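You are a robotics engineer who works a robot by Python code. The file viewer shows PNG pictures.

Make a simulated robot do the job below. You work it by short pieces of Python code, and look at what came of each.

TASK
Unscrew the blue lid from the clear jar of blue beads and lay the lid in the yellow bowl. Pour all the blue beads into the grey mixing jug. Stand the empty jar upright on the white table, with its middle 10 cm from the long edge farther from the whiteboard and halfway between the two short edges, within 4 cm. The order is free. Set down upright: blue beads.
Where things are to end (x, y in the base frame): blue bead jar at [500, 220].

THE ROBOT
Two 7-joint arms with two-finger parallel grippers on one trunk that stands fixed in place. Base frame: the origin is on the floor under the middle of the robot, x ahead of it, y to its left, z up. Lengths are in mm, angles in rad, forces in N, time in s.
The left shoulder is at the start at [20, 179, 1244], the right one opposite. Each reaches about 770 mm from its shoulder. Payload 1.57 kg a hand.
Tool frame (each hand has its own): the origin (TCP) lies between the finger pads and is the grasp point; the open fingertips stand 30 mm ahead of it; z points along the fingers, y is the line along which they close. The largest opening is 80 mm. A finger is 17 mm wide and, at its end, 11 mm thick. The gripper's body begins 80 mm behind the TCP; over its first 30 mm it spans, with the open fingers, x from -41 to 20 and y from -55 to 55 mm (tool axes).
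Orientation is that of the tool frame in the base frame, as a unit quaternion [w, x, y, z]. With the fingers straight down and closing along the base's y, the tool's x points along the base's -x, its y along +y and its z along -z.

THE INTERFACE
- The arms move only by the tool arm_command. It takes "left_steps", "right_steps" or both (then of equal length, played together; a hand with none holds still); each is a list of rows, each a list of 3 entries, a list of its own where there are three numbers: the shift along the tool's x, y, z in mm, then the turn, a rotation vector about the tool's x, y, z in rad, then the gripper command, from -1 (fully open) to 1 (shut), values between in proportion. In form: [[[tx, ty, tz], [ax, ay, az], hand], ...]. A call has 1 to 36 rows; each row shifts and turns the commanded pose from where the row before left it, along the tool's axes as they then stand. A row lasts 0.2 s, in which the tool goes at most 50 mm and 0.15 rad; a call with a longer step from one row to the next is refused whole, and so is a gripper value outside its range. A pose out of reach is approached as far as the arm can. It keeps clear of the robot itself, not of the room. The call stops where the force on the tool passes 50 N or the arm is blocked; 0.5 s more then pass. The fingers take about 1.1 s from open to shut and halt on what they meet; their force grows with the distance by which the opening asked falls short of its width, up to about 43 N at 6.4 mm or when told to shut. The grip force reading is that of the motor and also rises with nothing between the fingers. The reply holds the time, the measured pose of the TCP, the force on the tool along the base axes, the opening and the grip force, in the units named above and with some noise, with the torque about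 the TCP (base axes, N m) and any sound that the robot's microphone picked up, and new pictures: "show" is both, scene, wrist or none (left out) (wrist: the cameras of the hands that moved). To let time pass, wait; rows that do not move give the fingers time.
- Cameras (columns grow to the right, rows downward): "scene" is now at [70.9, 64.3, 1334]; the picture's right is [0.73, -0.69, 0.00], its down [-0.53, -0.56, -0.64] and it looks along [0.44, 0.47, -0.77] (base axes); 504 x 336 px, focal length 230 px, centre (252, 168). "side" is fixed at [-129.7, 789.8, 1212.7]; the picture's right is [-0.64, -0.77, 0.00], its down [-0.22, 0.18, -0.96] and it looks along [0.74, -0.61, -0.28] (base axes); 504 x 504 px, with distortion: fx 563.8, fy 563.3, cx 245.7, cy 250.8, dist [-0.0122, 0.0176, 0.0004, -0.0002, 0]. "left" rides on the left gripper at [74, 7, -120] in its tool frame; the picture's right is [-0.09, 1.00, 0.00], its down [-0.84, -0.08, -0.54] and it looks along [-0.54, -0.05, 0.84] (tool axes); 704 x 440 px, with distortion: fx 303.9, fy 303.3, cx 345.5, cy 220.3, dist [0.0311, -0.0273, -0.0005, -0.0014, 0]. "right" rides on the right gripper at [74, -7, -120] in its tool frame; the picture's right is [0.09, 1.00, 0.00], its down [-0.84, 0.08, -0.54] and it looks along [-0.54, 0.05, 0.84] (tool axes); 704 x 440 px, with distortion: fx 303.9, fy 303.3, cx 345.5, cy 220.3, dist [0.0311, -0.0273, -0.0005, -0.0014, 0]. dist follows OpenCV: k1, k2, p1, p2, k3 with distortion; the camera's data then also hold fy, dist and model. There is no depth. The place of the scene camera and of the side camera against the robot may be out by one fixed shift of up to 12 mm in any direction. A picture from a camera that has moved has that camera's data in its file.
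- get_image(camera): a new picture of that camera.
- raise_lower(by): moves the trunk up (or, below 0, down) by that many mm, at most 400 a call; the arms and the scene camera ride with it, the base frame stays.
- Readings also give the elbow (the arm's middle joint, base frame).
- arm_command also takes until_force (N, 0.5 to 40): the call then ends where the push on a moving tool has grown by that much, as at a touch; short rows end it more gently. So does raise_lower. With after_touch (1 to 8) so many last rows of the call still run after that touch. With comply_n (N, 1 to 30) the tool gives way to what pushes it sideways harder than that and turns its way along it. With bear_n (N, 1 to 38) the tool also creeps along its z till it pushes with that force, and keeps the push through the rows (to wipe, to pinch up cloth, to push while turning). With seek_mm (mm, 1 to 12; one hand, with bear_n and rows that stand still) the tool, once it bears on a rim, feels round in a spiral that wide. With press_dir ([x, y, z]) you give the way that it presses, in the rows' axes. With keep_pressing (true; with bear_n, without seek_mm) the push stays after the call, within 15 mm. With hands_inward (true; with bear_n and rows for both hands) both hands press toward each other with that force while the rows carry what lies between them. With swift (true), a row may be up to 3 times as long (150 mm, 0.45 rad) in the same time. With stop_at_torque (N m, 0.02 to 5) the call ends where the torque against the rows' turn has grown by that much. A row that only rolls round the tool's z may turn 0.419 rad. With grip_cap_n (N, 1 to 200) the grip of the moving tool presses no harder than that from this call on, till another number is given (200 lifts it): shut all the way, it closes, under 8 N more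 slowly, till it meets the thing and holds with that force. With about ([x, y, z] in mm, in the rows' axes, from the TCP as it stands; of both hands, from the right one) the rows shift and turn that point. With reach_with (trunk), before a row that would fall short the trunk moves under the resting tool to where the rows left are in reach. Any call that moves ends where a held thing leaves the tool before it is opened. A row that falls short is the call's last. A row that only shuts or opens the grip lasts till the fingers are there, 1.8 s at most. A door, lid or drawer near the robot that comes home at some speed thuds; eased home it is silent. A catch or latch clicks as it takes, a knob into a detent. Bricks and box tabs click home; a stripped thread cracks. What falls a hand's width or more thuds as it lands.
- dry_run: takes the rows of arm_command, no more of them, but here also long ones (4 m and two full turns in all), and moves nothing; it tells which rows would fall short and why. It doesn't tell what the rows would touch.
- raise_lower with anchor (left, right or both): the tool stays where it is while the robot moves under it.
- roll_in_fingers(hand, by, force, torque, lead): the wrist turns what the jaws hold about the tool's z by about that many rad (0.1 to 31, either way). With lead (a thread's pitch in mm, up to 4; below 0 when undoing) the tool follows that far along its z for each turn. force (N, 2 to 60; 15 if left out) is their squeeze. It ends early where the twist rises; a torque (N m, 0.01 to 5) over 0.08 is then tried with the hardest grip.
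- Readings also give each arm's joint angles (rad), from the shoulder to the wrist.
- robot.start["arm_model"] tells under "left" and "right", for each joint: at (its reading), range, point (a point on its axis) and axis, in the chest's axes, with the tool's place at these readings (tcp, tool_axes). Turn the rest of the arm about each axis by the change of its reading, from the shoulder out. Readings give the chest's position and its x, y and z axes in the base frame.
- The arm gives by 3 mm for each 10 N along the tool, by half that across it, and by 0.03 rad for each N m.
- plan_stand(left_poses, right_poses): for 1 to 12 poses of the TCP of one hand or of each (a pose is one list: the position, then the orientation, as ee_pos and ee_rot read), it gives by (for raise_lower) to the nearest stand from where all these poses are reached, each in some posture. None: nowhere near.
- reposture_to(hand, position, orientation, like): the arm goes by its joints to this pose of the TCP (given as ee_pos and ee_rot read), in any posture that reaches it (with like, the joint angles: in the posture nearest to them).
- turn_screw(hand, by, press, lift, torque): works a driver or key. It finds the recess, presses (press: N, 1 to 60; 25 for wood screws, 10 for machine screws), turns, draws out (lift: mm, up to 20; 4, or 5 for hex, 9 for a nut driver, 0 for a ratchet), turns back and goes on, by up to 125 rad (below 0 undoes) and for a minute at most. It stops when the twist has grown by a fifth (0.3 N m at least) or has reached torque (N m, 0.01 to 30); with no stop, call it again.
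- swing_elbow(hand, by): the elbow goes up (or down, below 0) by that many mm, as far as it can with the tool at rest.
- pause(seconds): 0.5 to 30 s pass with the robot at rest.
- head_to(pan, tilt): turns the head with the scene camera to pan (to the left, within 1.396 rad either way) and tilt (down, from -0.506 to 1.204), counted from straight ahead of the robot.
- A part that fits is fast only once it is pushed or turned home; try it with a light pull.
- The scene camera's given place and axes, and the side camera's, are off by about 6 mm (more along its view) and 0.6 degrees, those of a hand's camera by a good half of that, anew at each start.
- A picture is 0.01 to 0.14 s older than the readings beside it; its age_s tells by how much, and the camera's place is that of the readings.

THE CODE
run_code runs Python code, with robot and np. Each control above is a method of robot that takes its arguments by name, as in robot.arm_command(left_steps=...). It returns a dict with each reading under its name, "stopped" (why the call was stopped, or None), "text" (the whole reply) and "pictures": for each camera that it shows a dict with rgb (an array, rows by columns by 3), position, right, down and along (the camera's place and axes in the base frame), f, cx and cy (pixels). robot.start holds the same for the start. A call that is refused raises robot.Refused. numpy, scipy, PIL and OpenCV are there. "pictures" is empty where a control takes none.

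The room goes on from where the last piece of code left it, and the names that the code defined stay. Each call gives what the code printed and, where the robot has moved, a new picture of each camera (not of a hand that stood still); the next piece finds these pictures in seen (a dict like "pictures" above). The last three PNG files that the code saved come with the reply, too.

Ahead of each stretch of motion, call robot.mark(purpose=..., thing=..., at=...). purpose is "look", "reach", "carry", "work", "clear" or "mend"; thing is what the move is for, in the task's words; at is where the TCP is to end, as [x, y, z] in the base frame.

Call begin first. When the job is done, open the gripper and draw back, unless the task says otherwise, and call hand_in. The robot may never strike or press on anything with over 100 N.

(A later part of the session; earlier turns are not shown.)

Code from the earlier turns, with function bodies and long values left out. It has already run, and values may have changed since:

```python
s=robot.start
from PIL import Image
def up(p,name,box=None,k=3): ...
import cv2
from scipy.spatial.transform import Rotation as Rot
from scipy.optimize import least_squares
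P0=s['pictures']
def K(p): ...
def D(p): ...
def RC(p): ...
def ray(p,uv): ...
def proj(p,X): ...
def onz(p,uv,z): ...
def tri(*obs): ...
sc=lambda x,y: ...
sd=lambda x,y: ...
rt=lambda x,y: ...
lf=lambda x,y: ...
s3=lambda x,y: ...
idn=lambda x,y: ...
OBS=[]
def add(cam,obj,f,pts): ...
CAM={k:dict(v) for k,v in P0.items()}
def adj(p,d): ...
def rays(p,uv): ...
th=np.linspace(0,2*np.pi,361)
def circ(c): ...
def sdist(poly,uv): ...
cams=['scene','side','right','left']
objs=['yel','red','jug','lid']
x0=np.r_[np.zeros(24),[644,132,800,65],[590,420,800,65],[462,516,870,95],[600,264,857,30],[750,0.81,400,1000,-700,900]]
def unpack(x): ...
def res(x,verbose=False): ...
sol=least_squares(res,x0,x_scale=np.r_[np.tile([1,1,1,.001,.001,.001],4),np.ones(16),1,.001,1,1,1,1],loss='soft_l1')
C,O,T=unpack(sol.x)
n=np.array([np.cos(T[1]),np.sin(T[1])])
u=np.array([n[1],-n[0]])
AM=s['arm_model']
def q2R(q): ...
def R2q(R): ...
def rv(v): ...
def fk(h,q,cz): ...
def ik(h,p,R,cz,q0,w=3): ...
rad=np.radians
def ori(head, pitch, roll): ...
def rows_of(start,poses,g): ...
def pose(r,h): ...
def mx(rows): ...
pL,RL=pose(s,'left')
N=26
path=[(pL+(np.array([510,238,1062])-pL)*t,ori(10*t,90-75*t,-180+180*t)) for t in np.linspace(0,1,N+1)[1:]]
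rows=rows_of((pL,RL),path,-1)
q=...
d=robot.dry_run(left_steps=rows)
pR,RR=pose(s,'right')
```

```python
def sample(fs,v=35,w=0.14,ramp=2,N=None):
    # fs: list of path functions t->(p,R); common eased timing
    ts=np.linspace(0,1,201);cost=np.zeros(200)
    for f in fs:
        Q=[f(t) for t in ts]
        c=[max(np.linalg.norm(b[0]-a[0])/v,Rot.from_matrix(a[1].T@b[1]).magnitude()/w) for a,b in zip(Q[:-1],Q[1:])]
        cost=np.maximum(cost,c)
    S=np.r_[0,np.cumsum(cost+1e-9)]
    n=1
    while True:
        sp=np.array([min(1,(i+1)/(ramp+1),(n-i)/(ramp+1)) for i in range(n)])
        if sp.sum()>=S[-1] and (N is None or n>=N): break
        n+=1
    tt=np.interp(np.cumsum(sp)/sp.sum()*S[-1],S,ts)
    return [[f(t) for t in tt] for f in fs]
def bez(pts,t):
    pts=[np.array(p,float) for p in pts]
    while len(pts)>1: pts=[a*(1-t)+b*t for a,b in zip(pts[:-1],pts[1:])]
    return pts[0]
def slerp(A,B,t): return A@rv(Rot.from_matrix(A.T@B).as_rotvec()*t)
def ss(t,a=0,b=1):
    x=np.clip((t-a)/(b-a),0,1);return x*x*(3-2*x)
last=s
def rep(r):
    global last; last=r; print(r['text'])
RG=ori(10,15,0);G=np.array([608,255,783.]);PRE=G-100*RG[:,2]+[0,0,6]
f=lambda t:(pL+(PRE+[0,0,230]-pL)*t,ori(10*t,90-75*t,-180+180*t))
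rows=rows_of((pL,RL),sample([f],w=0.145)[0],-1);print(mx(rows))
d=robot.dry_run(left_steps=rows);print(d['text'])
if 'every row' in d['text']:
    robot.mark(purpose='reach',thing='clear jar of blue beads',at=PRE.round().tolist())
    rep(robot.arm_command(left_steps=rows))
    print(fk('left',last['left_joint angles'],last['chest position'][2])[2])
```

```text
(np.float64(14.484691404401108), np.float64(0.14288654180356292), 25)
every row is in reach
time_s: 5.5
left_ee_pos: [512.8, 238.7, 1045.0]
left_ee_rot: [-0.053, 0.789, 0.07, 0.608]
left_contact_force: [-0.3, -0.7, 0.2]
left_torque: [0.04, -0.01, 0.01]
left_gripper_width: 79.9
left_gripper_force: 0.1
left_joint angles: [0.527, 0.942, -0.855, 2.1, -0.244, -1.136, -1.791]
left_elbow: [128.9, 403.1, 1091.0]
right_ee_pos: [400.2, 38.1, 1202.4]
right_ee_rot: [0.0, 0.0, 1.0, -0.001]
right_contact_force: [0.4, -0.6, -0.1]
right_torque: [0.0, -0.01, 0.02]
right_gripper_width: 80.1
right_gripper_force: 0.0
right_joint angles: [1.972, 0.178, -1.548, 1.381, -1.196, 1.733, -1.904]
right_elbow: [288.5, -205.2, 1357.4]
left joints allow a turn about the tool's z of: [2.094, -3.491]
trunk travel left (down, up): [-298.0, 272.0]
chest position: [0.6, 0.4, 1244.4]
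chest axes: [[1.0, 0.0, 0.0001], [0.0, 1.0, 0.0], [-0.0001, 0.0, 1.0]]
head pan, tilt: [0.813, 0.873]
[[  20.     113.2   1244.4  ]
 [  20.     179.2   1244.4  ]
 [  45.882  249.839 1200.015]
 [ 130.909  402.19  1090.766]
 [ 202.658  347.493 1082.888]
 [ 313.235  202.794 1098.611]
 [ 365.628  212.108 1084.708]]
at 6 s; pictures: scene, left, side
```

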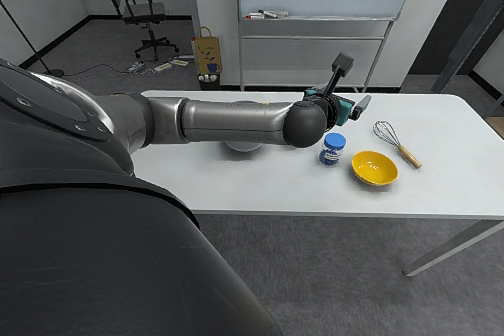

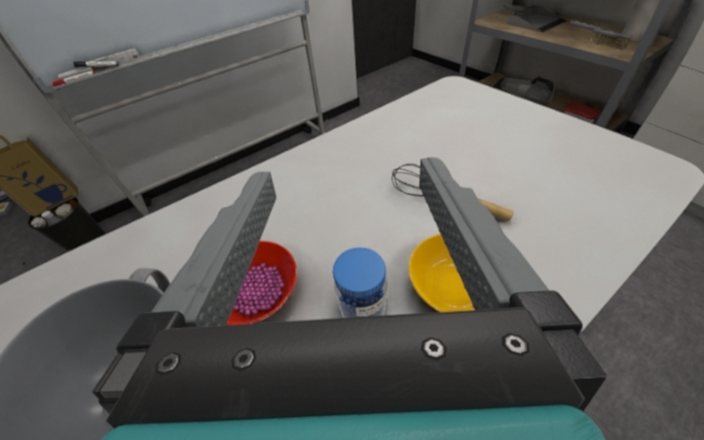

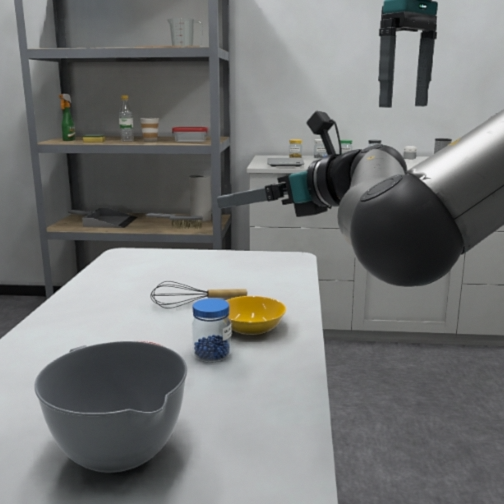

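```python
from PIL import ImageDraw
def over(p,pc,curves,name,box,k):
    im=Image.fromarray(np.asarray(p['rgb']).astype(np.uint8)).crop(box);im=im.resize((im.width*k,im.height*k),Image.BICUBIC);dr=ImageDraw.Draw(im)
    for c in curves:
        uv=(proj(pc,c)+.5-box[:2])*k
        if len(uv)>10:
            for q in uv[::6]: dr.ellipse([q[0]-1,q[1]-1,q[0]+1,q[1]+1],fill=(0,255,0))
        else:
            for q in uv: dr.ellipse([q[0]-3,q[1]-3,q[0]+3,q[1]+3],fill=(255,0,255))
    im.save(name)
P1=dict(seen);r1=last
p,R=pose(last,'left')
tp=lambda p,R,L:np.array([p+R@np.array(v,float) for v in L])
over(seen['side'],C['side'],[tp(p,R,[[0,45,30],[0,-45,30],[74,7,-120],[-41,0,-80],[-41,0,-110],[0,0,-210]])],'a.png',(200,95,400,245),6)
over(seen['left'],seen['left'],[circ(O[o]) for o in objs],'b.png',(100,150,540,380),3)
def onplane(pc,uv,p0,nn):
    o,d=ray(pc,uv);return o+d*((p0-o)@nn)/(d@nn)
for uv in [(297,216),(320,213),(327,208),(307,122),(317,111),(333,122)]:
    print(uv,R.T@(onplane(C['side'],uv,p,R[:,1])-p))
```

```text
(297, 216) [-44.994   0.    -70.817]
(320, 213) [ -45.232   -0.    -110.734]
(327, 208) [ -39.723    0.    -123.571]
(307, 122) [  79.961   -0.    -116.93 ]
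(317, 111) [  90.464    0.    -135.747]
(333, 122) [  71.081   -0.    -156.937]
at 6 s; pictures: a.png, b.png
```

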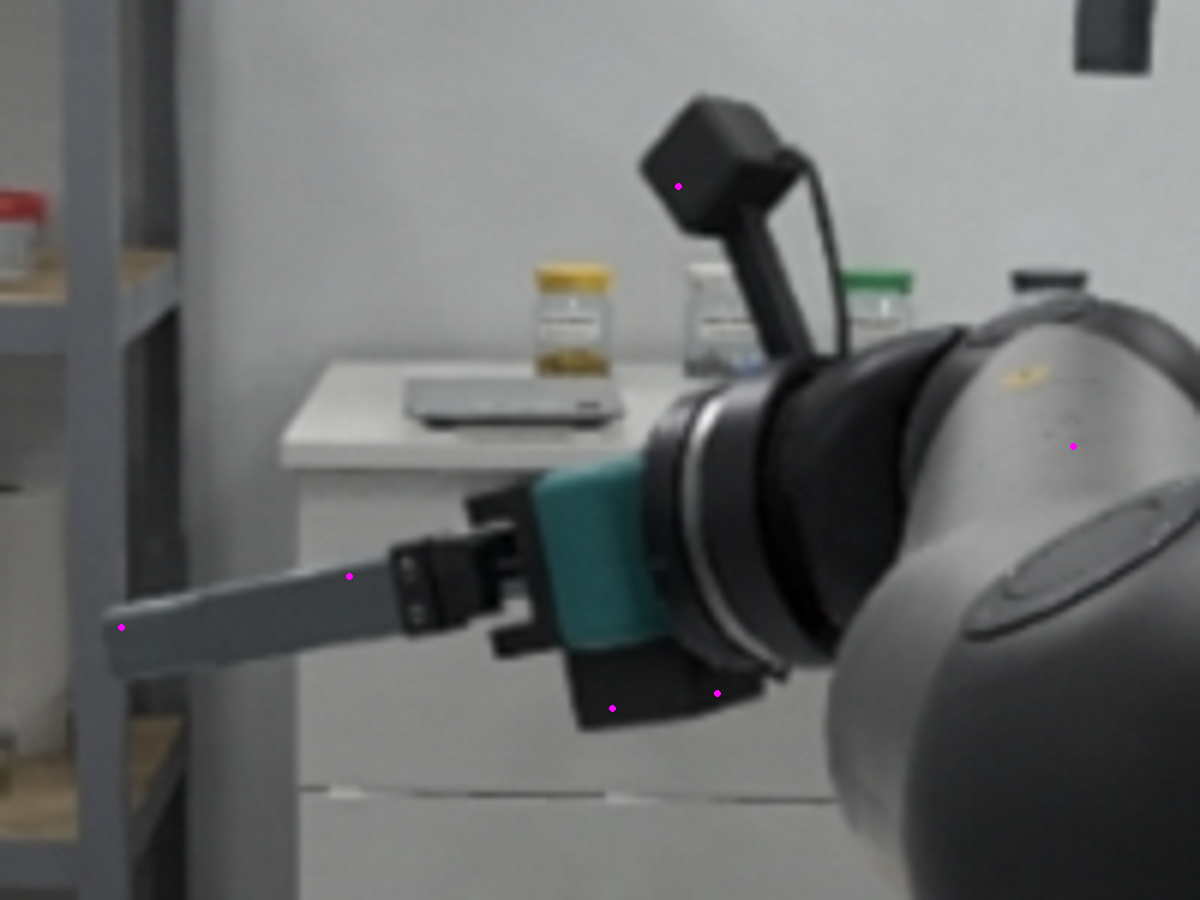

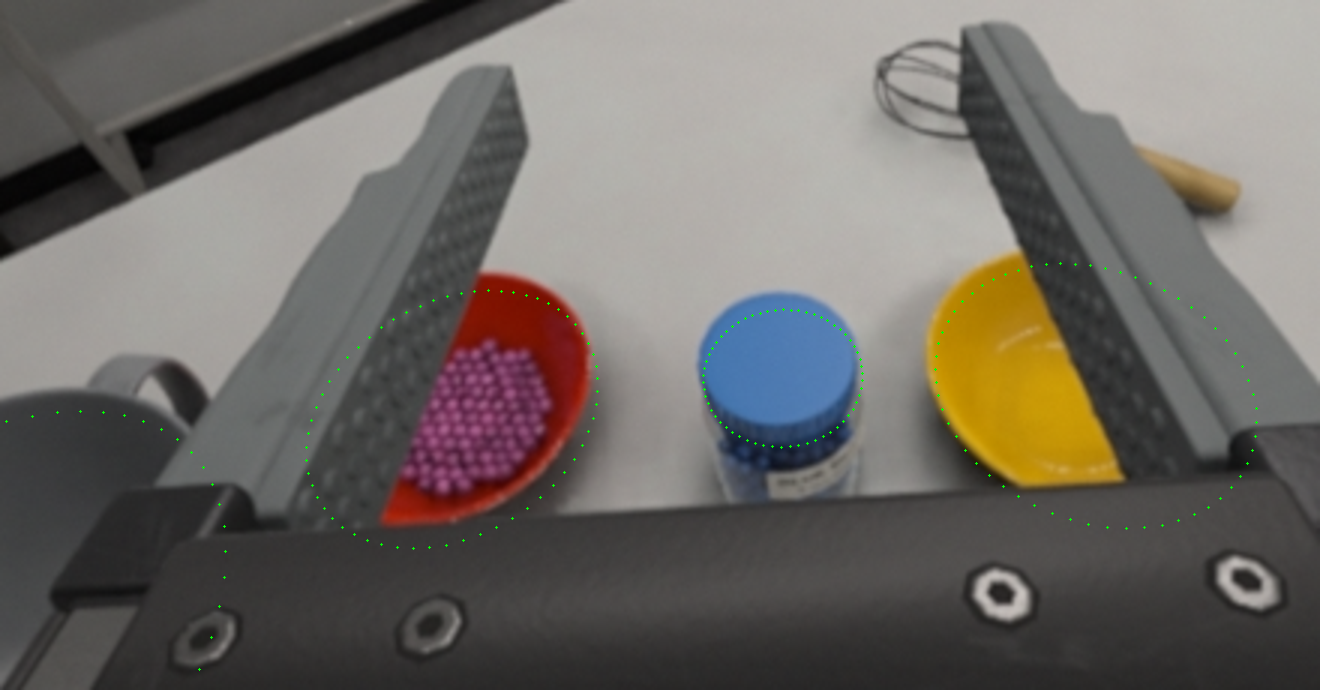

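```python
VIEW={c:(c,P0[c]) for c in cams}
VIEW['left1']=('left',P1['left'])
l1=lambda x,y:(100+x/3-.5,150+y/3-.5)
add('left1','lid',l1,[(699,362),(720,312),(778,292),(835,312),(857,360),(835,405),(780,425),(722,406)])
add('left1','yel',l1,[(927,355),(945,295),(1010,252),(945,415),(1010,480)])
add('left1','red',l1,[(490,272),(555,292),(591,355),(575,430),(520,490),(460,518)])
add('left1','jug',l1,[(5,399),(70,388),(130,398),(185,427)])
add('left1','far',l1,[(5,257),(280,130),(560,3)])
add('left1','near',idn,[(690,203),(640,261),(592,317)])
add('left1','endR',idn,[(490,85),(580,119),(670,153)])
OBS=[(c,o,(np.delete(uv,3,0) if (c,o)==('left','jug') else uv)) for c,o,uv in OBS]
PTS=[]
b4=lambda x,y:(140+x/4-.5,y/4-.5)
PTS+=[('side',pL+[0,45.5,-30],b4(191,675)),('side',pL+[0,-45.5,-30],b4(498,641)),('side',pR+[0,45.5,-30],b4(982,428)),('side',pR+[0,-45.5,-30],b4(1125,423))]
PTS+=[('side',p+R@[0,45.5,30],(200+116/6-.5,95+645/6-.5))]
def adjc(p,d):
    q=dict(p);M=RC(p).T;q['position']=np.array(p['position'])+M@d[:3];M=M@rv(d[3:6])
    q['right'],q['down'],q['along']=M.T;return q
def unpack(x):
    Cc={v:adjc(p,x[6*cams.index(c):6*cams.index(c)+6]) for v,(c,p) in VIEW.items()}
    return Cc,{o:x[24+4*i:28+4*i] for i,o in enumerate(objs)},x[40:46]
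def res2(x,verbose=False,usep=True):
    r=[res(x,verbose)];Cc=unpack(x)[0]
    for v,X,uv in PTS:
        e=proj(Cc[v],X)[0]-uv
        if verbose: print(v,e)
        if usep: r.append(e/1.0)
    return np.concatenate(r)
XS=np.r_[np.tile([1,1,1,.001,.001,.001],4),np.ones(16),1,.001,1,1,1,1]
xi=sol.x.copy();xi[:24]=0
for usep in (False,True):
    so=least_squares(lambda x:res2(x,False,usep),xi,x_scale=XS,loss='soft_l1',max_nfev=25)
    C,O,T=unpack(so.x);print(so.x[:24].reshape(4,6));print(O,T);xi=so.x
res2(so.x,True);X=so.x
```

```text
[[ 3.834  8.832  2.322 -0.008  0.003  0.004]
 [-0.159  8.619  8.731 -0.001  0.001  0.003]
 [ 0.341  0.832 -0.079 -0.003 -0.002 -0.004]
 [ 0.906  2.069 -2.195 -0.007  0.002 -0.002]]
{'yel': array([652.351, 127.611, 787.825,  67.024]), 'red': array([613.193, 413.799, 786.196,  67.491]), 'jug': array([466.582, 511.739, 859.398,  91.17 ]), 'lid': array([609.583, 255.435, 841.956,  31.184])} [ 747.408    0.783  414.426 1021.147 -518.29   906.918]
[[ 3.824  7.742  3.644 -0.007  0.003  0.003]
 [ 3.759  6.778 13.369 -0.001 -0.002  0.004]
 [ 1.665  0.557 -0.155 -0.004 -0.    -0.005]
 [-0.206  2.678 -3.833 -0.005  0.001 -0.003]]
{'yel': array([649.232, 129.053, 792.061,  66.547]), 'red': array([609.991, 412.961, 790.381,  67.006]), 'jug': array([464.191, 509.605, 863.257,  90.389]), 'lid': array([606.341, 255.802, 845.991,  30.905])} [ 752.243    0.785  413.418 1015.552 -512.71   901.154]
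scene yel [ 0.1 -0.4  0.2  0.2 -0.1 -0.  -0.4  0.4  0.1 -0. ]
scene red [-0.2  0.2  0.4  0.3 -0.2  0.3  0.2  0.1]
scene jug [-0.  -0.4  0.3  0.4  0.  -0.6 -0.1  0.3  0.  -0. ]
scene lid [-0.  -0.3  0.   0.2  0.  -0.5 -0.2 -0.1]
side yel [-0.6  0.3 -0.   0.2  0.4 -0.2 -0.7]
side jug [-0.3  0.8  0.5  0.1 -0.1 -0.  -0.1  0.4  1.  -0.   0.   0.3 -0. ]
side lid [ 0.  -0.3 -0.2 -0.2  0.1  0.1 -0.2 -0.4]
right yel [ 0.2  0.4  0.  -0.3 -0.6 -0.3 -0.2 -0.2]
right red [-0.2  1.  -0.1 -0.1  0.  -0.1 -0.2 -0.5]
right jug [ 0.   0.5 -0.7 -0.1 -0.  -0.2  0.3  0.9 -0.2 -0.1]
left red [-0.  -0.2  0.2 -0.2  0.2  0.5 -0.2]
left jug [ 0.1 -0.2 -0.6 -0.8 -0.5 -0.3 -0.1 -0.3]
left lid [ 0.4  0.4  0.3  0.7 -0.1  0.3]
scene near [ 0.4 -0.  -0.1]
scene far [-0.2  0.3  0.4]
scene endL [ 0. -0.]
scene endR [-0.   0.3]
side near [ 0.5 -0.3  0.1]
side far [-0.1 -0.2  0.6]
side endR [ 0.3 -0.2 -0.6]
right near [ 0.  -0.3 -0.5]
right far [-0.4  0.2 -0.1]
left near [0.3 0.3 0.1]
left far [-1.2  0.5]
left1 lid [-0.1  0.3 -0.5 -0.5  0.1  0.5 -0.  -0.2]
left1 yel [-0.1  0.2  0.4  0.1  0.6]
left1 red [ 0.3  0.1 -0.4  0.2  0.3 -0.3]
left1 jug [ 0.   0.6 -0.4  0.4]
left1 far [-0.2 -0.3  0.3]
left1 near [ 0.8 -0.4 -0.3]
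left1 endR [ 0.6 -0.4 -0. ]
side [0.406 0.295]
side [0.494 0.186]
side [-0.657  0.374]
side [-0.267  0.138]
side [38.912 -8.504]
at 6 s; pictures: none, as the robot has not moved
```

```python
PTS[-1]=('side',p+R@[0,-45.5,30],PTS[-1][2])
robot.mark(purpose='reach',thing='clear jar of blue beads',at=[513,239,815])
rep(robot.raise_lower(by=-230))
im=robot.get_image(camera='left')['pictures']['left']
VIEW['left2']=('left',im);C,O,T=unpack(X)
over(im,C['left2'],[circ(O[o]) for o in objs]+[circ([O['lid'][0],O['lid'][1],T[0]+3,32])],'a.png',(180,20,520,290),4)
```

```text
time_s: 9.0
left_ee_pos: [513.0, 238.6, 814.6]
left_ee_rot: [-0.053, 0.789, 0.071, 0.607]
left_contact_force: [-0.9, -0.4, 0.1]
left_torque: [-0.05, -0.01, 0.01]
left_gripper_width: 79.9
left_gripper_force: 0.2
left_joint angles: [0.522, 0.941, -0.848, 2.101, -0.241, -1.136, -1.796]
left_elbow: [132.5, 402.3, 860.4]
right_ee_pos: [398.2, 37.6, 972.7]
right_ee_rot: [0.0, 0.0, 1.0, -0.001]
right_contact_force: [-0.3, -0.4, 0.2]
right_torque: [0.02, 0.02, -0.01]
right_gripper_width: 80.1
right_gripper_force: 0.1
right_joint angles: [1.974, 0.178, -1.55, 1.381, -1.196, 1.731, -1.904]
right_elbow: [288.9, -203.8, 1128.3]
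trunk travel left (down, up): [-68.0, 502.0]
chest position: [-0.5, 0.1, 1014.1]
chest axes: [[1.0, 0.0, -0.0001], [0.0, 1.0, 0.0], [0.0001, 0.0, 1.0]]
head pan, tilt: [0.813, 0.873]
at 9 s; pictures: scene, right, left, side, a.png
```

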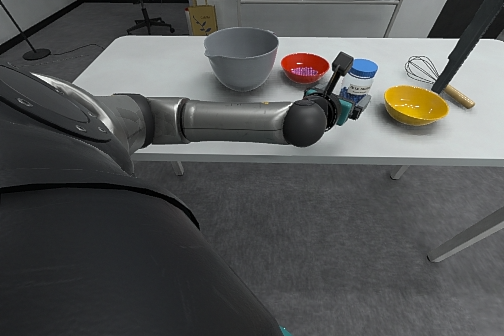

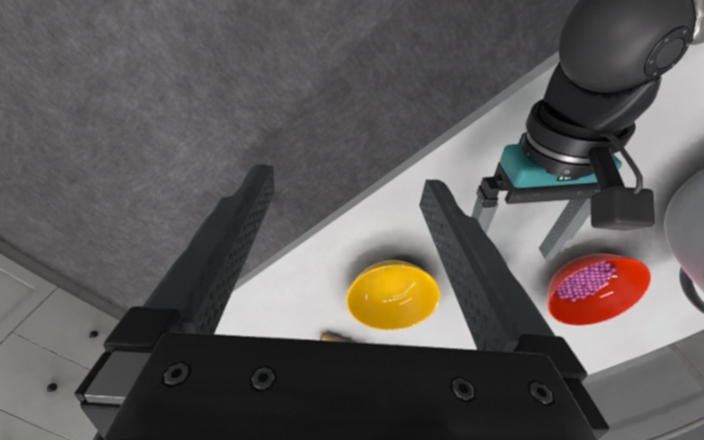

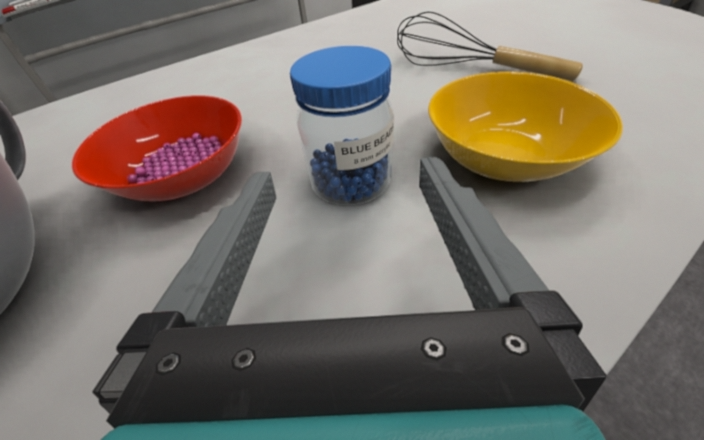

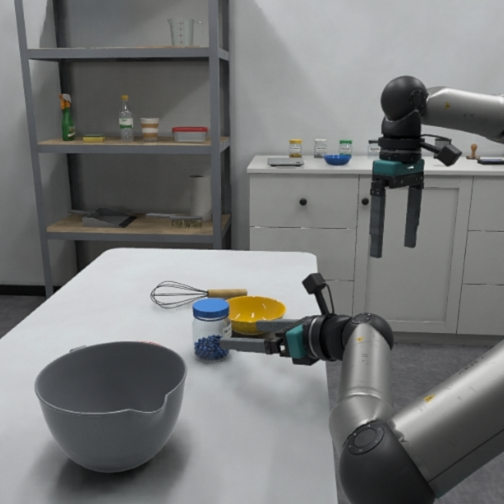

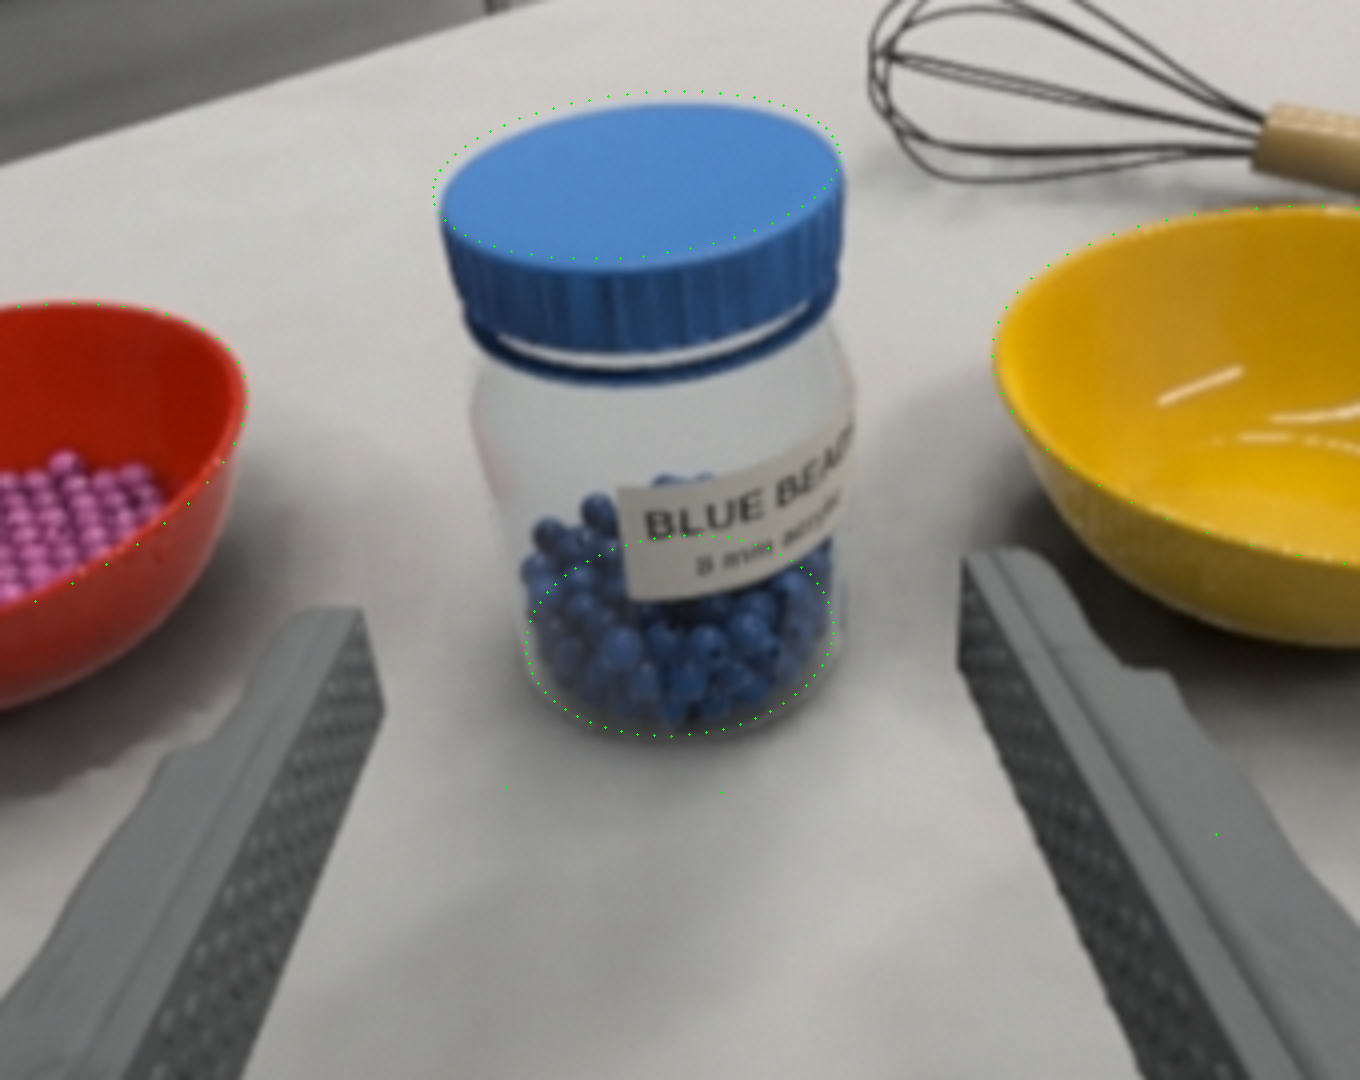

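```python
P2=dict(seen);r2=last
l2=lambda x,y:(180+x/4-.5,20+y/4-.5)
add('left2','lid',l2,[(441,208),(475,158),(560,118),(680,102),(780,117),(843,170),(810,215),(720,254),(600,269),(500,256)])
add('left2','yel',l2,[(995,360),(1040,278),(1150,222),(1290,207),(1030,430),(1130,502),(1290,556)])
add('left2','yel',idn,[(622,125),(600,95)])
add('left2','red',l2,[(70,302),(180,318),(246,395),(200,482),(80,585)])
add('left2','red',idn,[(72,166),(100,127)])
VIEW['right2']=('right',P2['right'])
add('right2','yel',idn,[(346.5,302),(360,275),(394,264),(428,274),(440,296),(422,320),(385,329),(358,320)])
p,R=pose(last,'left');pr,Rr=pose(last,'right')
PTS+=[('left2',p+R@v,l2(*uv)) for v,uv in [([8.5,-40,30],(361,608)),([8.5,40,30],(962,556)),([-8.5,-40,30],(385,710)),([-8.5,40,30],(957,665))]]
PTS+=[('right2',pr+Rr@v,uv) for v,uv in [([8.5,40,30],rt(380,359)),([-8.5,40,30],rt(359,435)),([8.5,-40,30],(273,166)),([-8.5,-40,30],(273.5,193))]]
so=least_squares(res2,X,x_scale=XS,loss='soft_l1',max_nfev=25);X=so.x
C,O,T=unpack(X);print(X[:24].reshape(4,6));print(O,T);res2(X,True)
J0=O['lid']
over(VIEW['left2'][1],C['left2'],[circ(O[o]) for o in ('yel','lid')]+[circ([J0[0],J0[1],z,r]) for z,r in [(T[0]+3,33),(J0[2]-12,31),(J0[2]-18,30),(J0[2]-33,33)]]+[circ([O['yel'][0],O['yel'][1],T[0]+4,30)])],'a.png',(270,30,640,230),4)
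over(P2['right'],C['right2'],[circ(O[o]) for o in ('yel','red')]+[tp(pr,Rr,[[8.5,40,30],[-8.5,40,30],[8.5,-40,30],[-8.5,-40,30]])],'b.png',(230,140,670,350),3)
```

```text
Traceback (most recent call last):
  File "code10", line 17
    over(VIEW['left2'][1],C['left2'],[circ(O[o]) for o in ('yel','lid')]+[circ([J0[0],J0[1],z,r]) for z,r in [(T[0]+3,33),(J0[2]-12,31),(J0[2]-18,30),(J0[2]-33,33)]]+[circ([O['yel'][0],O['yel'][1],T[0]+4,30)])],'a.png',(270,30,640,230),4)
                                                                                                                                                                                                              ^
SyntaxError: closing parenthesis ')' does not match opening parenthesis '['
at 9 s; pictures: none, as the robot has not moved
```

```python
P2=dict(seen);r2=last
l2=lambda x,y:(180+x/4-.5,20+y/4-.5)
add('left2','lid',l2,[(441,208),(475,158),(560,118),(680,102),(780,117),(843,170),(810,215),(720,254),(600,269),(500,256)])
add('left2','yel',l2,[(995,360),(1040,278),(1150,222),(1290,207),(1030,430),(1130,502),(1290,556)])
add('left2','yel',idn,[(622,125),(600,95)])
add('left2','red',l2,[(70,302),(180,318),(246,395),(200,482),(80,585)])
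add('left2','red',idn,[(72,166),(100,127)])
VIEW['right2']=('right',P2['right'])
add('right2','yel',idn,[(346.5,302),(360,275),(394,264),(428,274),(440,296),(422,320),(385,329),(358,320)])
p,R=pose(last,'left');pr,Rr=pose(last,'right')
PTS+=[('left2',p+R@v,l2(*uv)) for v,uv in [([8.5,-40,30],(361,608)),([8.5,40,30],(962,556)),([-8.5,-40,30],(385,710)),([-8.5,40,30],(957,665))]]
PTS+=[('right2',pr+Rr@v,uv) for v,uv in [([8.5,40,30],rt(380,359)),([-8.5,40,30],rt(359,435)),([8.5,-40,30],(273,166)),([-8.5,-40,30],(273.5,193))]]
so=least_squares(res2,X,x_scale=XS,loss='soft_l1',max_nfev=25);X=so.x
C,O,T=unpack(X);print(X[:24].reshape(4,6));print(O,T);res2(X,True)
J0=O['lid'];Y=O['yel']
cv=[circ(Y),circ(J0),circ([Y[0],Y[1],T[0]+4,30])]+[circ([J0[0],J0[1],z,r]) for z,r in [(T[0]+3,33),(J0[2]-12,31),(J0[2]-18,30),(J0[2]-33,33)]]
over(VIEW['left2'][1],C['left2'],cv,'a.png',(270,30,640,230),4)
over(P2['right'],C['right2'],[circ(Y),tp(pr,Rr,[[8.5,40,30],[-8.5,40,30],[8.5,-40,30],[-8.5,-40,30]])],'b.png',(230,140,670,350),3)
```

```text
[[ 5.509 10.768  3.5   -0.006  0.002  0.002]
 [ 5.545  7.723  8.034 -0.002 -0.005  0.003]
 [-0.83  -5.151  1.486 -0.013  0.001 -0.003]
 [ 0.611  3.624 -0.803 -0.004  0.001 -0.004]]
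{'yel': array([652.299, 127.844, 788.447,  66.988]), 'red': array([612.486, 413.112, 787.238,  67.061]), 'jug': array([466.133, 510.738, 859.015,  91.141]), 'lid': array([609.907, 255.353, 841.079,  31.082])} [ 747.422    0.787  413.506 1020.824 -513.537  909.587]
scene yel [ 0.1 -0.4  0.1  0.2 -0.2 -0.1 -0.4  0.5  0.2  0. ]
scene red [-0.   0.2  0.3  0.2 -0.1  0.4  0.4  0.3]
scene jug [-0.1 -0.4  0.3  0.4  0.1 -0.6 -0.1  0.3 -0.  -0. ]
scene lid [-0.  -0.2  0.2  0.4  0.1 -0.6 -0.3 -0.2]
side yel [-0.8 -0.1 -0.3 -0.   0.8  0.1 -0.5]
side jug [ 0.   1.   0.7  0.2 -0.   0.1  0.   0.5  1.1  0.1  0.1  0.3 -0.1]
side lid [ 0.1  0.1  0.2  0.2  0.2 -0.3 -0.6 -0.8]
right yel [ 0.   0.5  0.3 -0.1 -0.6 -0.3 -0.2 -0.4]
right red [-0.1  1.2  0.1  0.   0.1  0.1  0.1 -0.3]
right jug [-0.2  0.6 -0.4  0.4 -0.3 -0.5  0.2  0.9 -0.3 -0.5]
left red [-0.2 -0.1  0.4 -0.1  0.1  0.3 -0.5]
left jug [ 0.1 -0.5 -1.1 -1.  -0.5 -0.2  0.1 -0.1]
left lid [ 0.4  0.4  0.3  0.7 -0.2  0.2]
scene near [ 0.3 -0.  -0.1]
scene far [-0.2  0.4  0.5]
scene endL [ 0. -0.]
scene endR [0.1 0.3]
side near [ 0.4 -0.   0.8]
side far [-0.  -0.1  0.7]
side endR [ 0.1 -0.3 -0.7]
right near [-0.1 -0.3 -0.4]
right far [-1.1 -0.4 -0.5]
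left near [-0.1 -0.1 -0. ]
left far [-0.5  1.1]
left1 lid [ 0.4  0.6 -0.4 -0.7 -0.4  0.3  0.1  0.2]
left1 yel [0.3 0.4 0.3 0.5 0.9]
left1 red [ 0.3  0.1 -0.4  0.3  0.5 -0.1]
left1 jug [ 0.   0.5 -0.5  0.2]
left1 far [-0.1 -0.2  0.4]
left1 near [ 1.  -0.3 -0.4]
left1 endR [ 0.9 -0.3 -0.1]
left2 lid [-0.2 -0.7  0.1  0.1 -0.7  0.2  0.1  0.1 -0.1 -0.1]
left2 yel [-0.1 -0.6  1.1  0.5 -0.4 -0.1  0.3]
left2 yel [-0.4  0.9]
left2 red [ 0.6  0.4 -0.6 -1.8  1.2]
left2 red [-0.6 -0.1]
right2 yel [-0.2  0.4  0.2 -0.9 -0.1 -0.3  0.2  0.1]
side [ 1.012 -0.629]
side [ 0.512 -0.57 ]
side [-0.559  0.026]
side [-0.177 -0.2  ]
side [ 0.925 -0.661]
left2 [ 1.107 -0.84 ]
left2 [-0.754 -0.074]
left2 [1.731 1.024]
left2 [-0.883  1.288]
right2 [-1.035 -1.406]
right2 [-1.311  0.654]
right2 [ 0.088 -1.601]
right2 [0.796 0.273]
at 9 s; pictures: a.png, b.png
```

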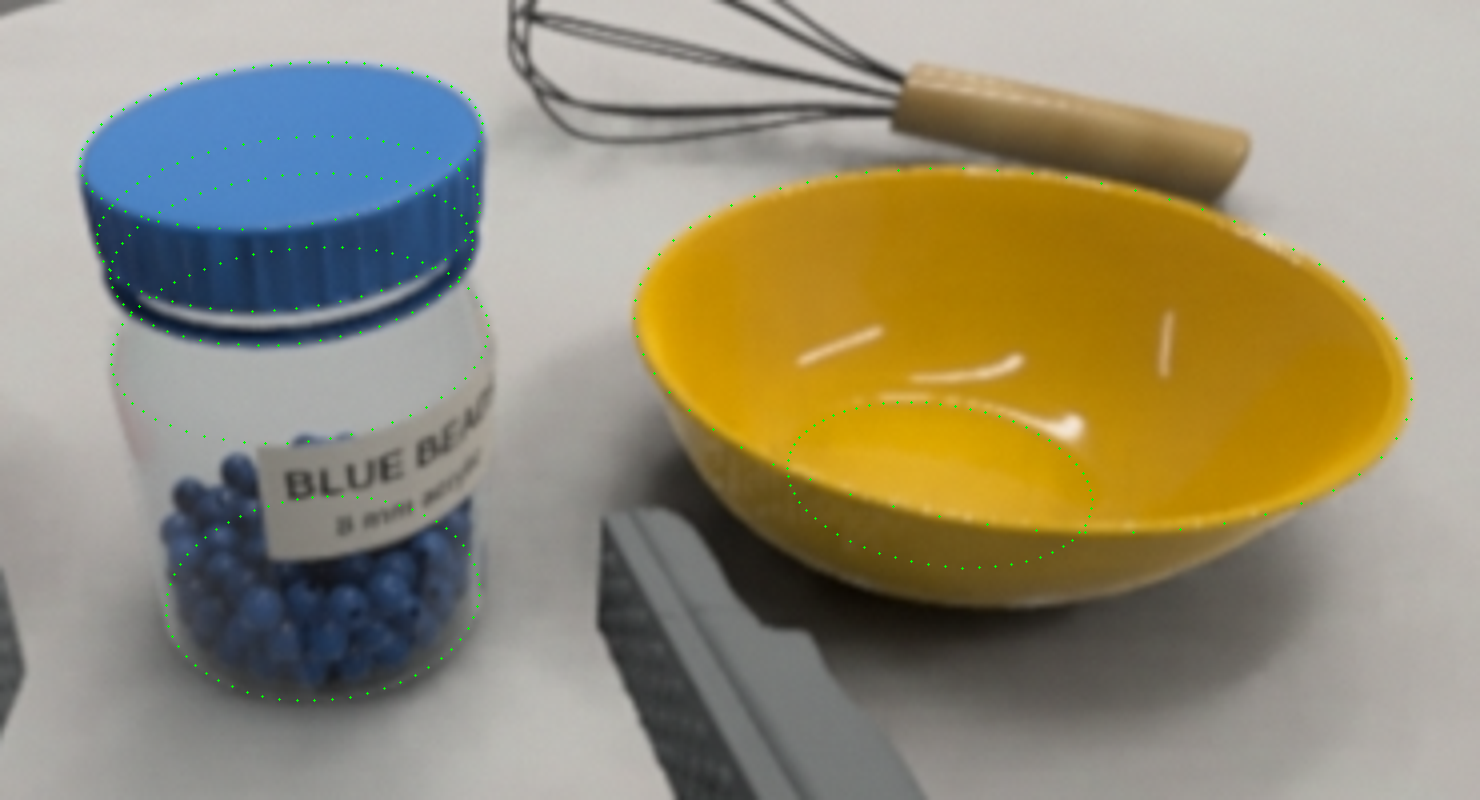

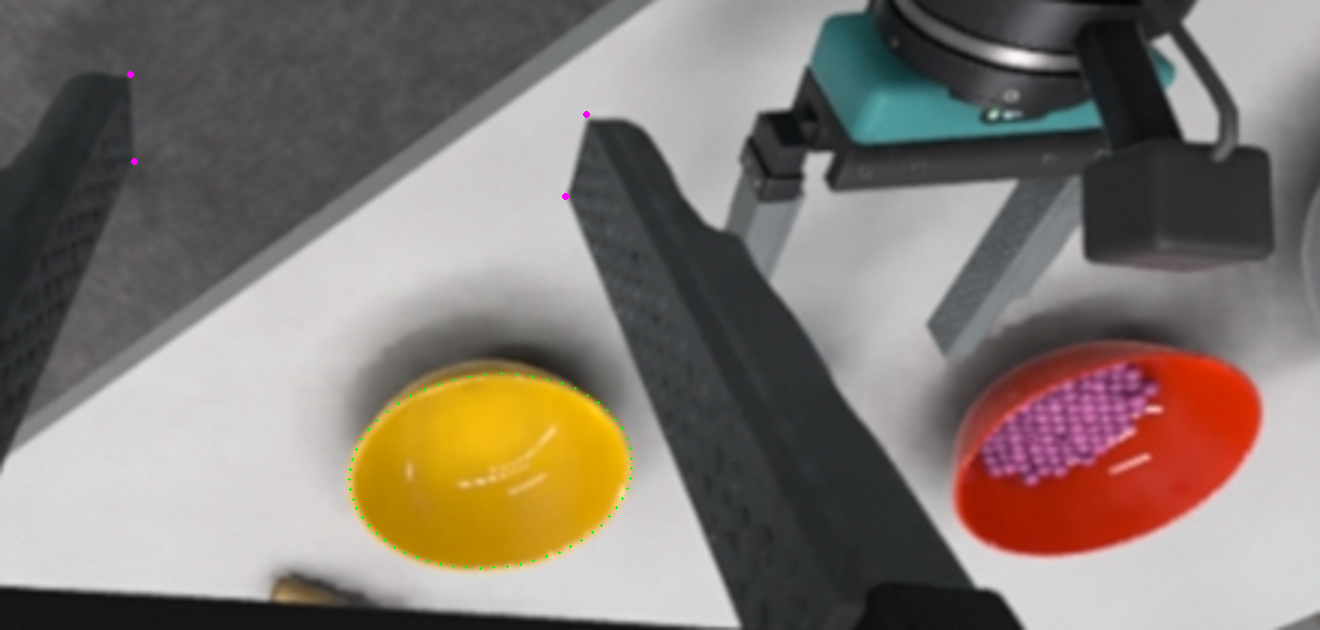

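```python
def line(a,b): return lambda t:(a[0]+(b[0]-a[0])*t,slerp(a[1],b[1],t))
G=np.array([609.8,255.5,788.]);st=pose(last,'left')
rows=rows_of(st,sample([line(st,(G,RG))],v=22)[0],-1);print(mx(rows))
robot.mark(purpose='reach',thing='clear jar of blue beads',at=G.round().tolist())
r=robot.arm_command(left_steps=rows);print(r['stopped'],r['left_ee_pos'],r['left_contact_force'])
if r['stopped'] is None and np.linalg.norm(r['left_ee_pos']-G)<3:
    r=robot.arm_command(left_steps=[[[0,0,0],[0,0,0],1]])
rep(r)
```

```text
(np.float64(20.360166993421284), np.float64(0.0009109690420696145), 7)
None [609.9, 255.6, 788.5] [0.1, 0.2, -0.6]
time_s: 11.8
left_ee_pos: [609.8, 255.7, 788.4]
left_ee_rot: [-0.056, 0.79, 0.068, 0.606]
left_contact_force: [1.0, 0.3, 0.1]
left_mean force: [0.08, 0.02, -0.1]
left_torque: [0.03, -0.02, 0.01]
left_gripper_width: 66.3
left_gripper_force: 42.7
left_joint angles: [0.698, 0.75, -0.885, 1.613, -0.216, -0.853, -1.852]
left_elbow: [180.3, 362.7, 850.3]
right_ee_pos: [399.2, 38.0, 971.8]
right_ee_rot: [0.0, 0.0, 1.0, -0.001]
right_contact_force: [0.1, 0.0, -0.4]
right_mean force: [-0.3, 0.29, 0.1]
right_torque: [-0.03, 0.0, 0.02]
right_gripper_width: 80.1
right_gripper_force: 0.1
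right_joint angles: [1.972, 0.18, -1.55, 1.382, -1.196, 1.731, -1.904]
right_elbow: [285.7, -200.4, 1130.1]
left joints allow a turn about the tool's z of: [2.269, -3.316]
trunk travel left (down, up): [-68.0, 502.0]
chest position: [-0.5, 0.1, 1014.0]
chest axes: [[1.0, 0.0, 0.0], [0.0, 1.0, 0.0], [0.0, 0.0, 1.0]]
head pan, tilt: [0.813, 0.873]
at 12 s; pictures: scene, left, side
```

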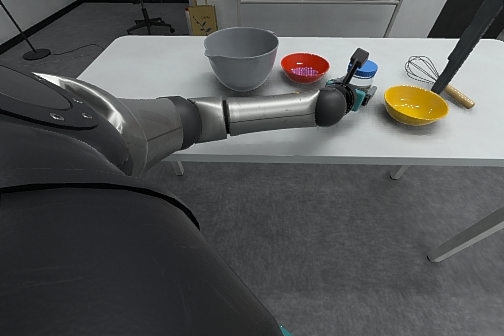

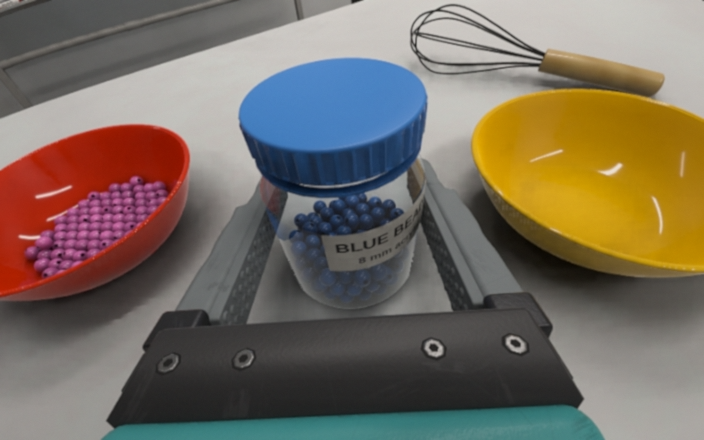

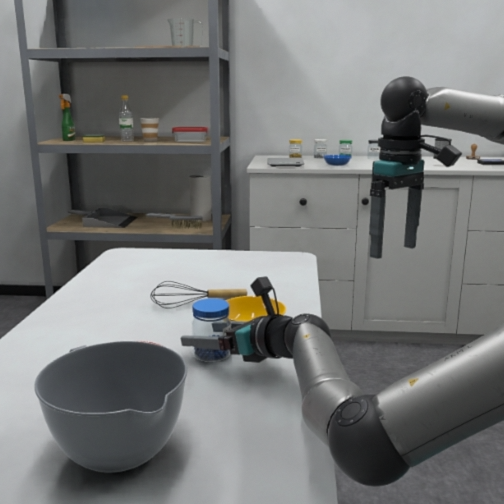

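```python
P3=dict(seen);r3=last;pG,RGm=pose(last,'left')
def cal(name,p): i=cams.index(name);return adjc(p,X[6*i:6*i+6])
cl=cal('left',P3['left'])
def bluemask(p):
    a=np.asarray(p['rgb']).astype(float);return a[...,2]-a[...,0]
def edge_refine(p,pc,curve,idx,feat,span=6):
    from scipy.ndimage import map_coordinates,gaussian_filter
    F=gaussian_filter(feat,0.7);uv=proj(pc,curve);out=[]
    for i in idx:
        t=uv[(i+1)%360]-uv[(i-1)%360];nn=np.array([t[1],-t[0]]);nn/=np.linalg.norm(nn)
        d=np.arange(-span,span+.01,.25);q=uv[i%360]+d[:,None]*nn
        v=map_coordinates(F,[q[:,1],q[:,0]],order=3);g=np.abs(np.gradient(v));out.append(q[g.argmax()])
    return np.array(out)
e1=edge_refine(P3['left'],cl,circ(J0),range(-80,100,10),bluemask(P3['left']))
e2=edge_refine(P3['left'],cl,circ(J0),range(130,260,10),np.asarray(P3['left']['rgb']).astype(float).sum(2))
VIEW['left3']=('left',P3['left']);OBS.append(('left3','lid',np.r_[e1,e2][::2]))
so=least_squares(res2,X,x_scale=XS,loss='soft_l1',max_nfev=15);X=so.x
C,O,T=unpack(X);print(X[:24].reshape(4,6));print(O,T);J0=O['lid'];Y=O['yel'];cl=C['left3']
over(P3['left'],cl,[circ(J0),circ(J0-[0,0,12,0]),circ(Y)],'a.png',(220,40,704,320),3)
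LIDt=RGm.T@(J0[:3]-pG);AXt=RGm.T@np.array([0,0,1.]);print(J0[:3]-pG,LIDt,AXt)
RRu=ori(40,65,0);a=-RRu[:,2]
Rt=rv(np.cross([0,0,1],a)/np.linalg.norm(np.cross([0,0,1],a))*rad(25))
RLu=Rt@rv([0,0,rad(-8)])@RGm;pLu=np.array([500,217,858.])
lid=pLu+RLu@LIDt;pRpre=lid+a*(19+40)
stR=pose(last,'right')
def fL(t):
    u=ss(t,0,.8)*.5+.5*np.sin(np.pi/2*min(1,t/.8))
    return bez([pG,pG+[0,0,65],pLu],u),slerp(RGm,RLu,ss(u,.15,1))
def fR(t): return bez([stR[0],[470,80,1000],pRpre],t),ori(40,90-25*t,(-140)*(1-t))
print(Rot.from_matrix(fR(0)[1].T@stR[1]).magnitude())
PL,PR=sample([fL,fR],v=25,w=0.145)
HP=np.array([[x,y,z] for x in(-9,9) for y in(-55,55) for z in range(-80,31,10)]+[[x,y,z] for x in(-45,20) for y in(-55,-25,0,25,55) for z in(-80,-110)]+[[x,y,z] for x,z in[(80,-115),(92,-135),(60,-128),(71,-155)] for y in(-25,0,25)],float)
qL=np.array(last['left_joint angles']);qR=np.array(last['right_joint angles'])
for A,B in zip(PL,PR):
    qL,e=ik('left',*A,1014,qL);qR,e2_=ik('right',*B,1014,qR)
    a1=A[0]+HP@A[1].T;b1=B[0]+HP@B[1].T
    print(qL.round(2),fk('left',qL,1014)[2][3].round(),qR.round(2),round(e+e2_,1),np.linalg.norm(a1[:,None]-b1,axis=2).min().round(),a1[:,2].min().round())
rl=rows_of((pG,RGm),PL,1);rr=rows_of(stR,PR,-1);print(mx(rl),mx(rr))
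print(robot.dry_run(left_steps=rl,right_steps=rr)['text'])
z0=[[0,0,0],[0,0,0],1]
print(robot.dry_run(left_steps=rl+[z0]*3,right_steps=rr+[[[0,0,40],[0,0,0],-1],[[0,0,0],[0,0,-2.4],-1],[[0,0,0],[0,0,3.1],-1]])['text'])
```

```text
[[ 5.828 10.45   3.724 -0.006  0.002  0.003]
 [ 4.81   7.236  8.022 -0.003 -0.004  0.004]
 [-0.836 -5.143  1.726 -0.013  0.001 -0.002]
 [ 0.254  2.95  -0.454 -0.006  0.002 -0.002]]
{'yel': array([652.451, 127.845, 788.181,  66.948]), 'red': array([612.927, 413.204, 787.088,  67.054]), 'jug': array([466.612, 510.879, 859.003,  91.165]), 'lid': array([609.956, 255.265, 840.807,  30.862])} [ 746.955    0.786  414.138 1021.71  -515.455  907.308]
[ 0.156 -0.435 52.407] [ 50.646   0.137 -13.477] [ 0.966 -0.006 -0.259]
0.001999999333333773
[ 0.7   0.75 -0.88  1.62 -0.21 -0.86 -1.86] [181. 362. 852.] [ 1.98  0.17 -1.55  1.37 -1.2   1.72 -1.87] 0.0 141.0 768.0
[ 0.71  0.76 -0.88  1.64 -0.2  -0.87 -1.87] [181. 364. 854.] [ 1.98  0.16 -1.56  1.35 -1.2   1.71 -1.79] 0.0 133.0 773.0
[ 0.72  0.77 -0.88  1.66 -0.17 -0.89 -1.88] [181. 366. 857.] [ 1.99  0.15 -1.57  1.32 -1.2   1.69 -1.67] 0.0 122.0 782.0
[ 0.72  0.78 -0.88  1.69 -0.16 -0.92 -1.89] [181. 369. 860.] [ 2.    0.14 -1.58  1.29 -1.2   1.66 -1.55] 0.0 110.0 790.0
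[ 0.72  0.8  -0.88  1.73 -0.19 -0.93 -1.89] [177. 373. 861.] [ 2.01  0.12 -1.59  1.27 -1.21  1.64 -1.43] 0.0 96.0 795.0
[ 0.7   0.82 -0.88  1.78 -0.24 -0.93 -1.88] [172. 377. 861.] [ 2.02  0.11 -1.61  1.25 -1.21  1.61 -1.31] 0.0 87.0 798.0
[ 0.67  0.84 -0.88  1.82 -0.32 -0.92 -1.87] [164. 382. 860.] [ 2.02  0.09 -1.62  1.22 -1.21  1.59 -1.18] 0.0 77.0 799.0
[ 0.63  0.87 -0.88  1.87 -0.42 -0.91 -1.85] [156. 387. 859.] [ 2.03  0.08 -1.63  1.21 -1.21  1.56 -1.05] 0.0 78.0 798.0
[ 0.59  0.89 -0.88  1.91 -0.51 -0.91 -1.82] [147. 392. 858.] [ 2.03  0.06 -1.64  1.19 -1.21  1.53 -0.91] 0.0 86.0 796.0
[ 0.55  0.91 -0.88  1.96 -0.6  -0.92 -1.8 ] [138. 396. 857.] [ 2.03  0.04 -1.65  1.18 -1.22  1.5  -0.78] 0.0 88.0 794.0
[ 0.52  0.93 -0.88  2.   -0.66 -0.93 -1.78] [130. 400. 857.] [ 2.04  0.03 -1.66  1.16 -1.22  1.47 -0.64] 0.0 66.0 792.0
[ 0.49  0.95 -0.89  2.04 -0.71 -0.95 -1.78] [124. 403. 857.] [ 2.04  0.01 -1.67  1.15 -1.22  1.43 -0.5 ] 0.0 51.0 791.0
[ 0.47  0.96 -0.89  2.08 -0.73 -0.97 -1.78] [119. 405. 857.] [ 2.04 -0.01 -1.69  1.15 -1.22  1.4  -0.36] 0.0 40.0 790.0
[ 0.45  0.97 -0.89  2.11 -0.74 -0.99 -1.78] [116. 407. 857.] [ 2.04 -0.03 -1.7   1.14 -1.23  1.36 -0.21] 0.0 38.0 790.0
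[ 0.44  0.97 -0.89  2.12 -0.75 -1.   -1.78] [114. 407. 857.] [ 2.04 -0.05 -1.71  1.13 -1.23  1.33 -0.07] 0.0 38.0 790.0
[ 0.44  0.97 -0.9   2.12 -0.75 -1.   -1.78] [114. 407. 857.] [ 2.04 -0.07 -1.73  1.13 -1.24  1.29  0.08] 0.0 42.0 791.0
[ 0.44  0.97 -0.9   2.12 -0.75 -1.   -1.78] [114. 407. 857.] [ 2.04 -0.09 -1.74  1.13 -1.24  1.25  0.24] 0.0 44.0 791.0
[ 0.44  0.97 -0.9   2.12 -0.75 -1.   -1.78] [114. 407. 857.] [ 2.04 -0.11 -1.76  1.12 -1.25  1.21  0.39] 0.0 47.0 791.0
[ 0.44  0.97 -0.9   2.12 -0.75 -1.   -1.78] [114. 407. 857.] [ 2.05 -0.13 -1.77  1.12 -1.25  1.19  0.5 ] 0.0 49.0 791.0
[ 0.44  0.97 -0.9   2.12 -0.75 -1.   -1.78] [114. 407. 857.] [ 2.05 -0.13 -1.77  1.12 -1.26  1.18  0.55] 0.0 51.0 791.0
(np.float64(14.303559105357424), np.float64(0.07419684532997733), 20) (np.float64(11.883270641168393), np.float64(0.13789192025482383), 20)
every row is in reach
every row is in reach
at 12 s; pictures: scene, side, a.png
```

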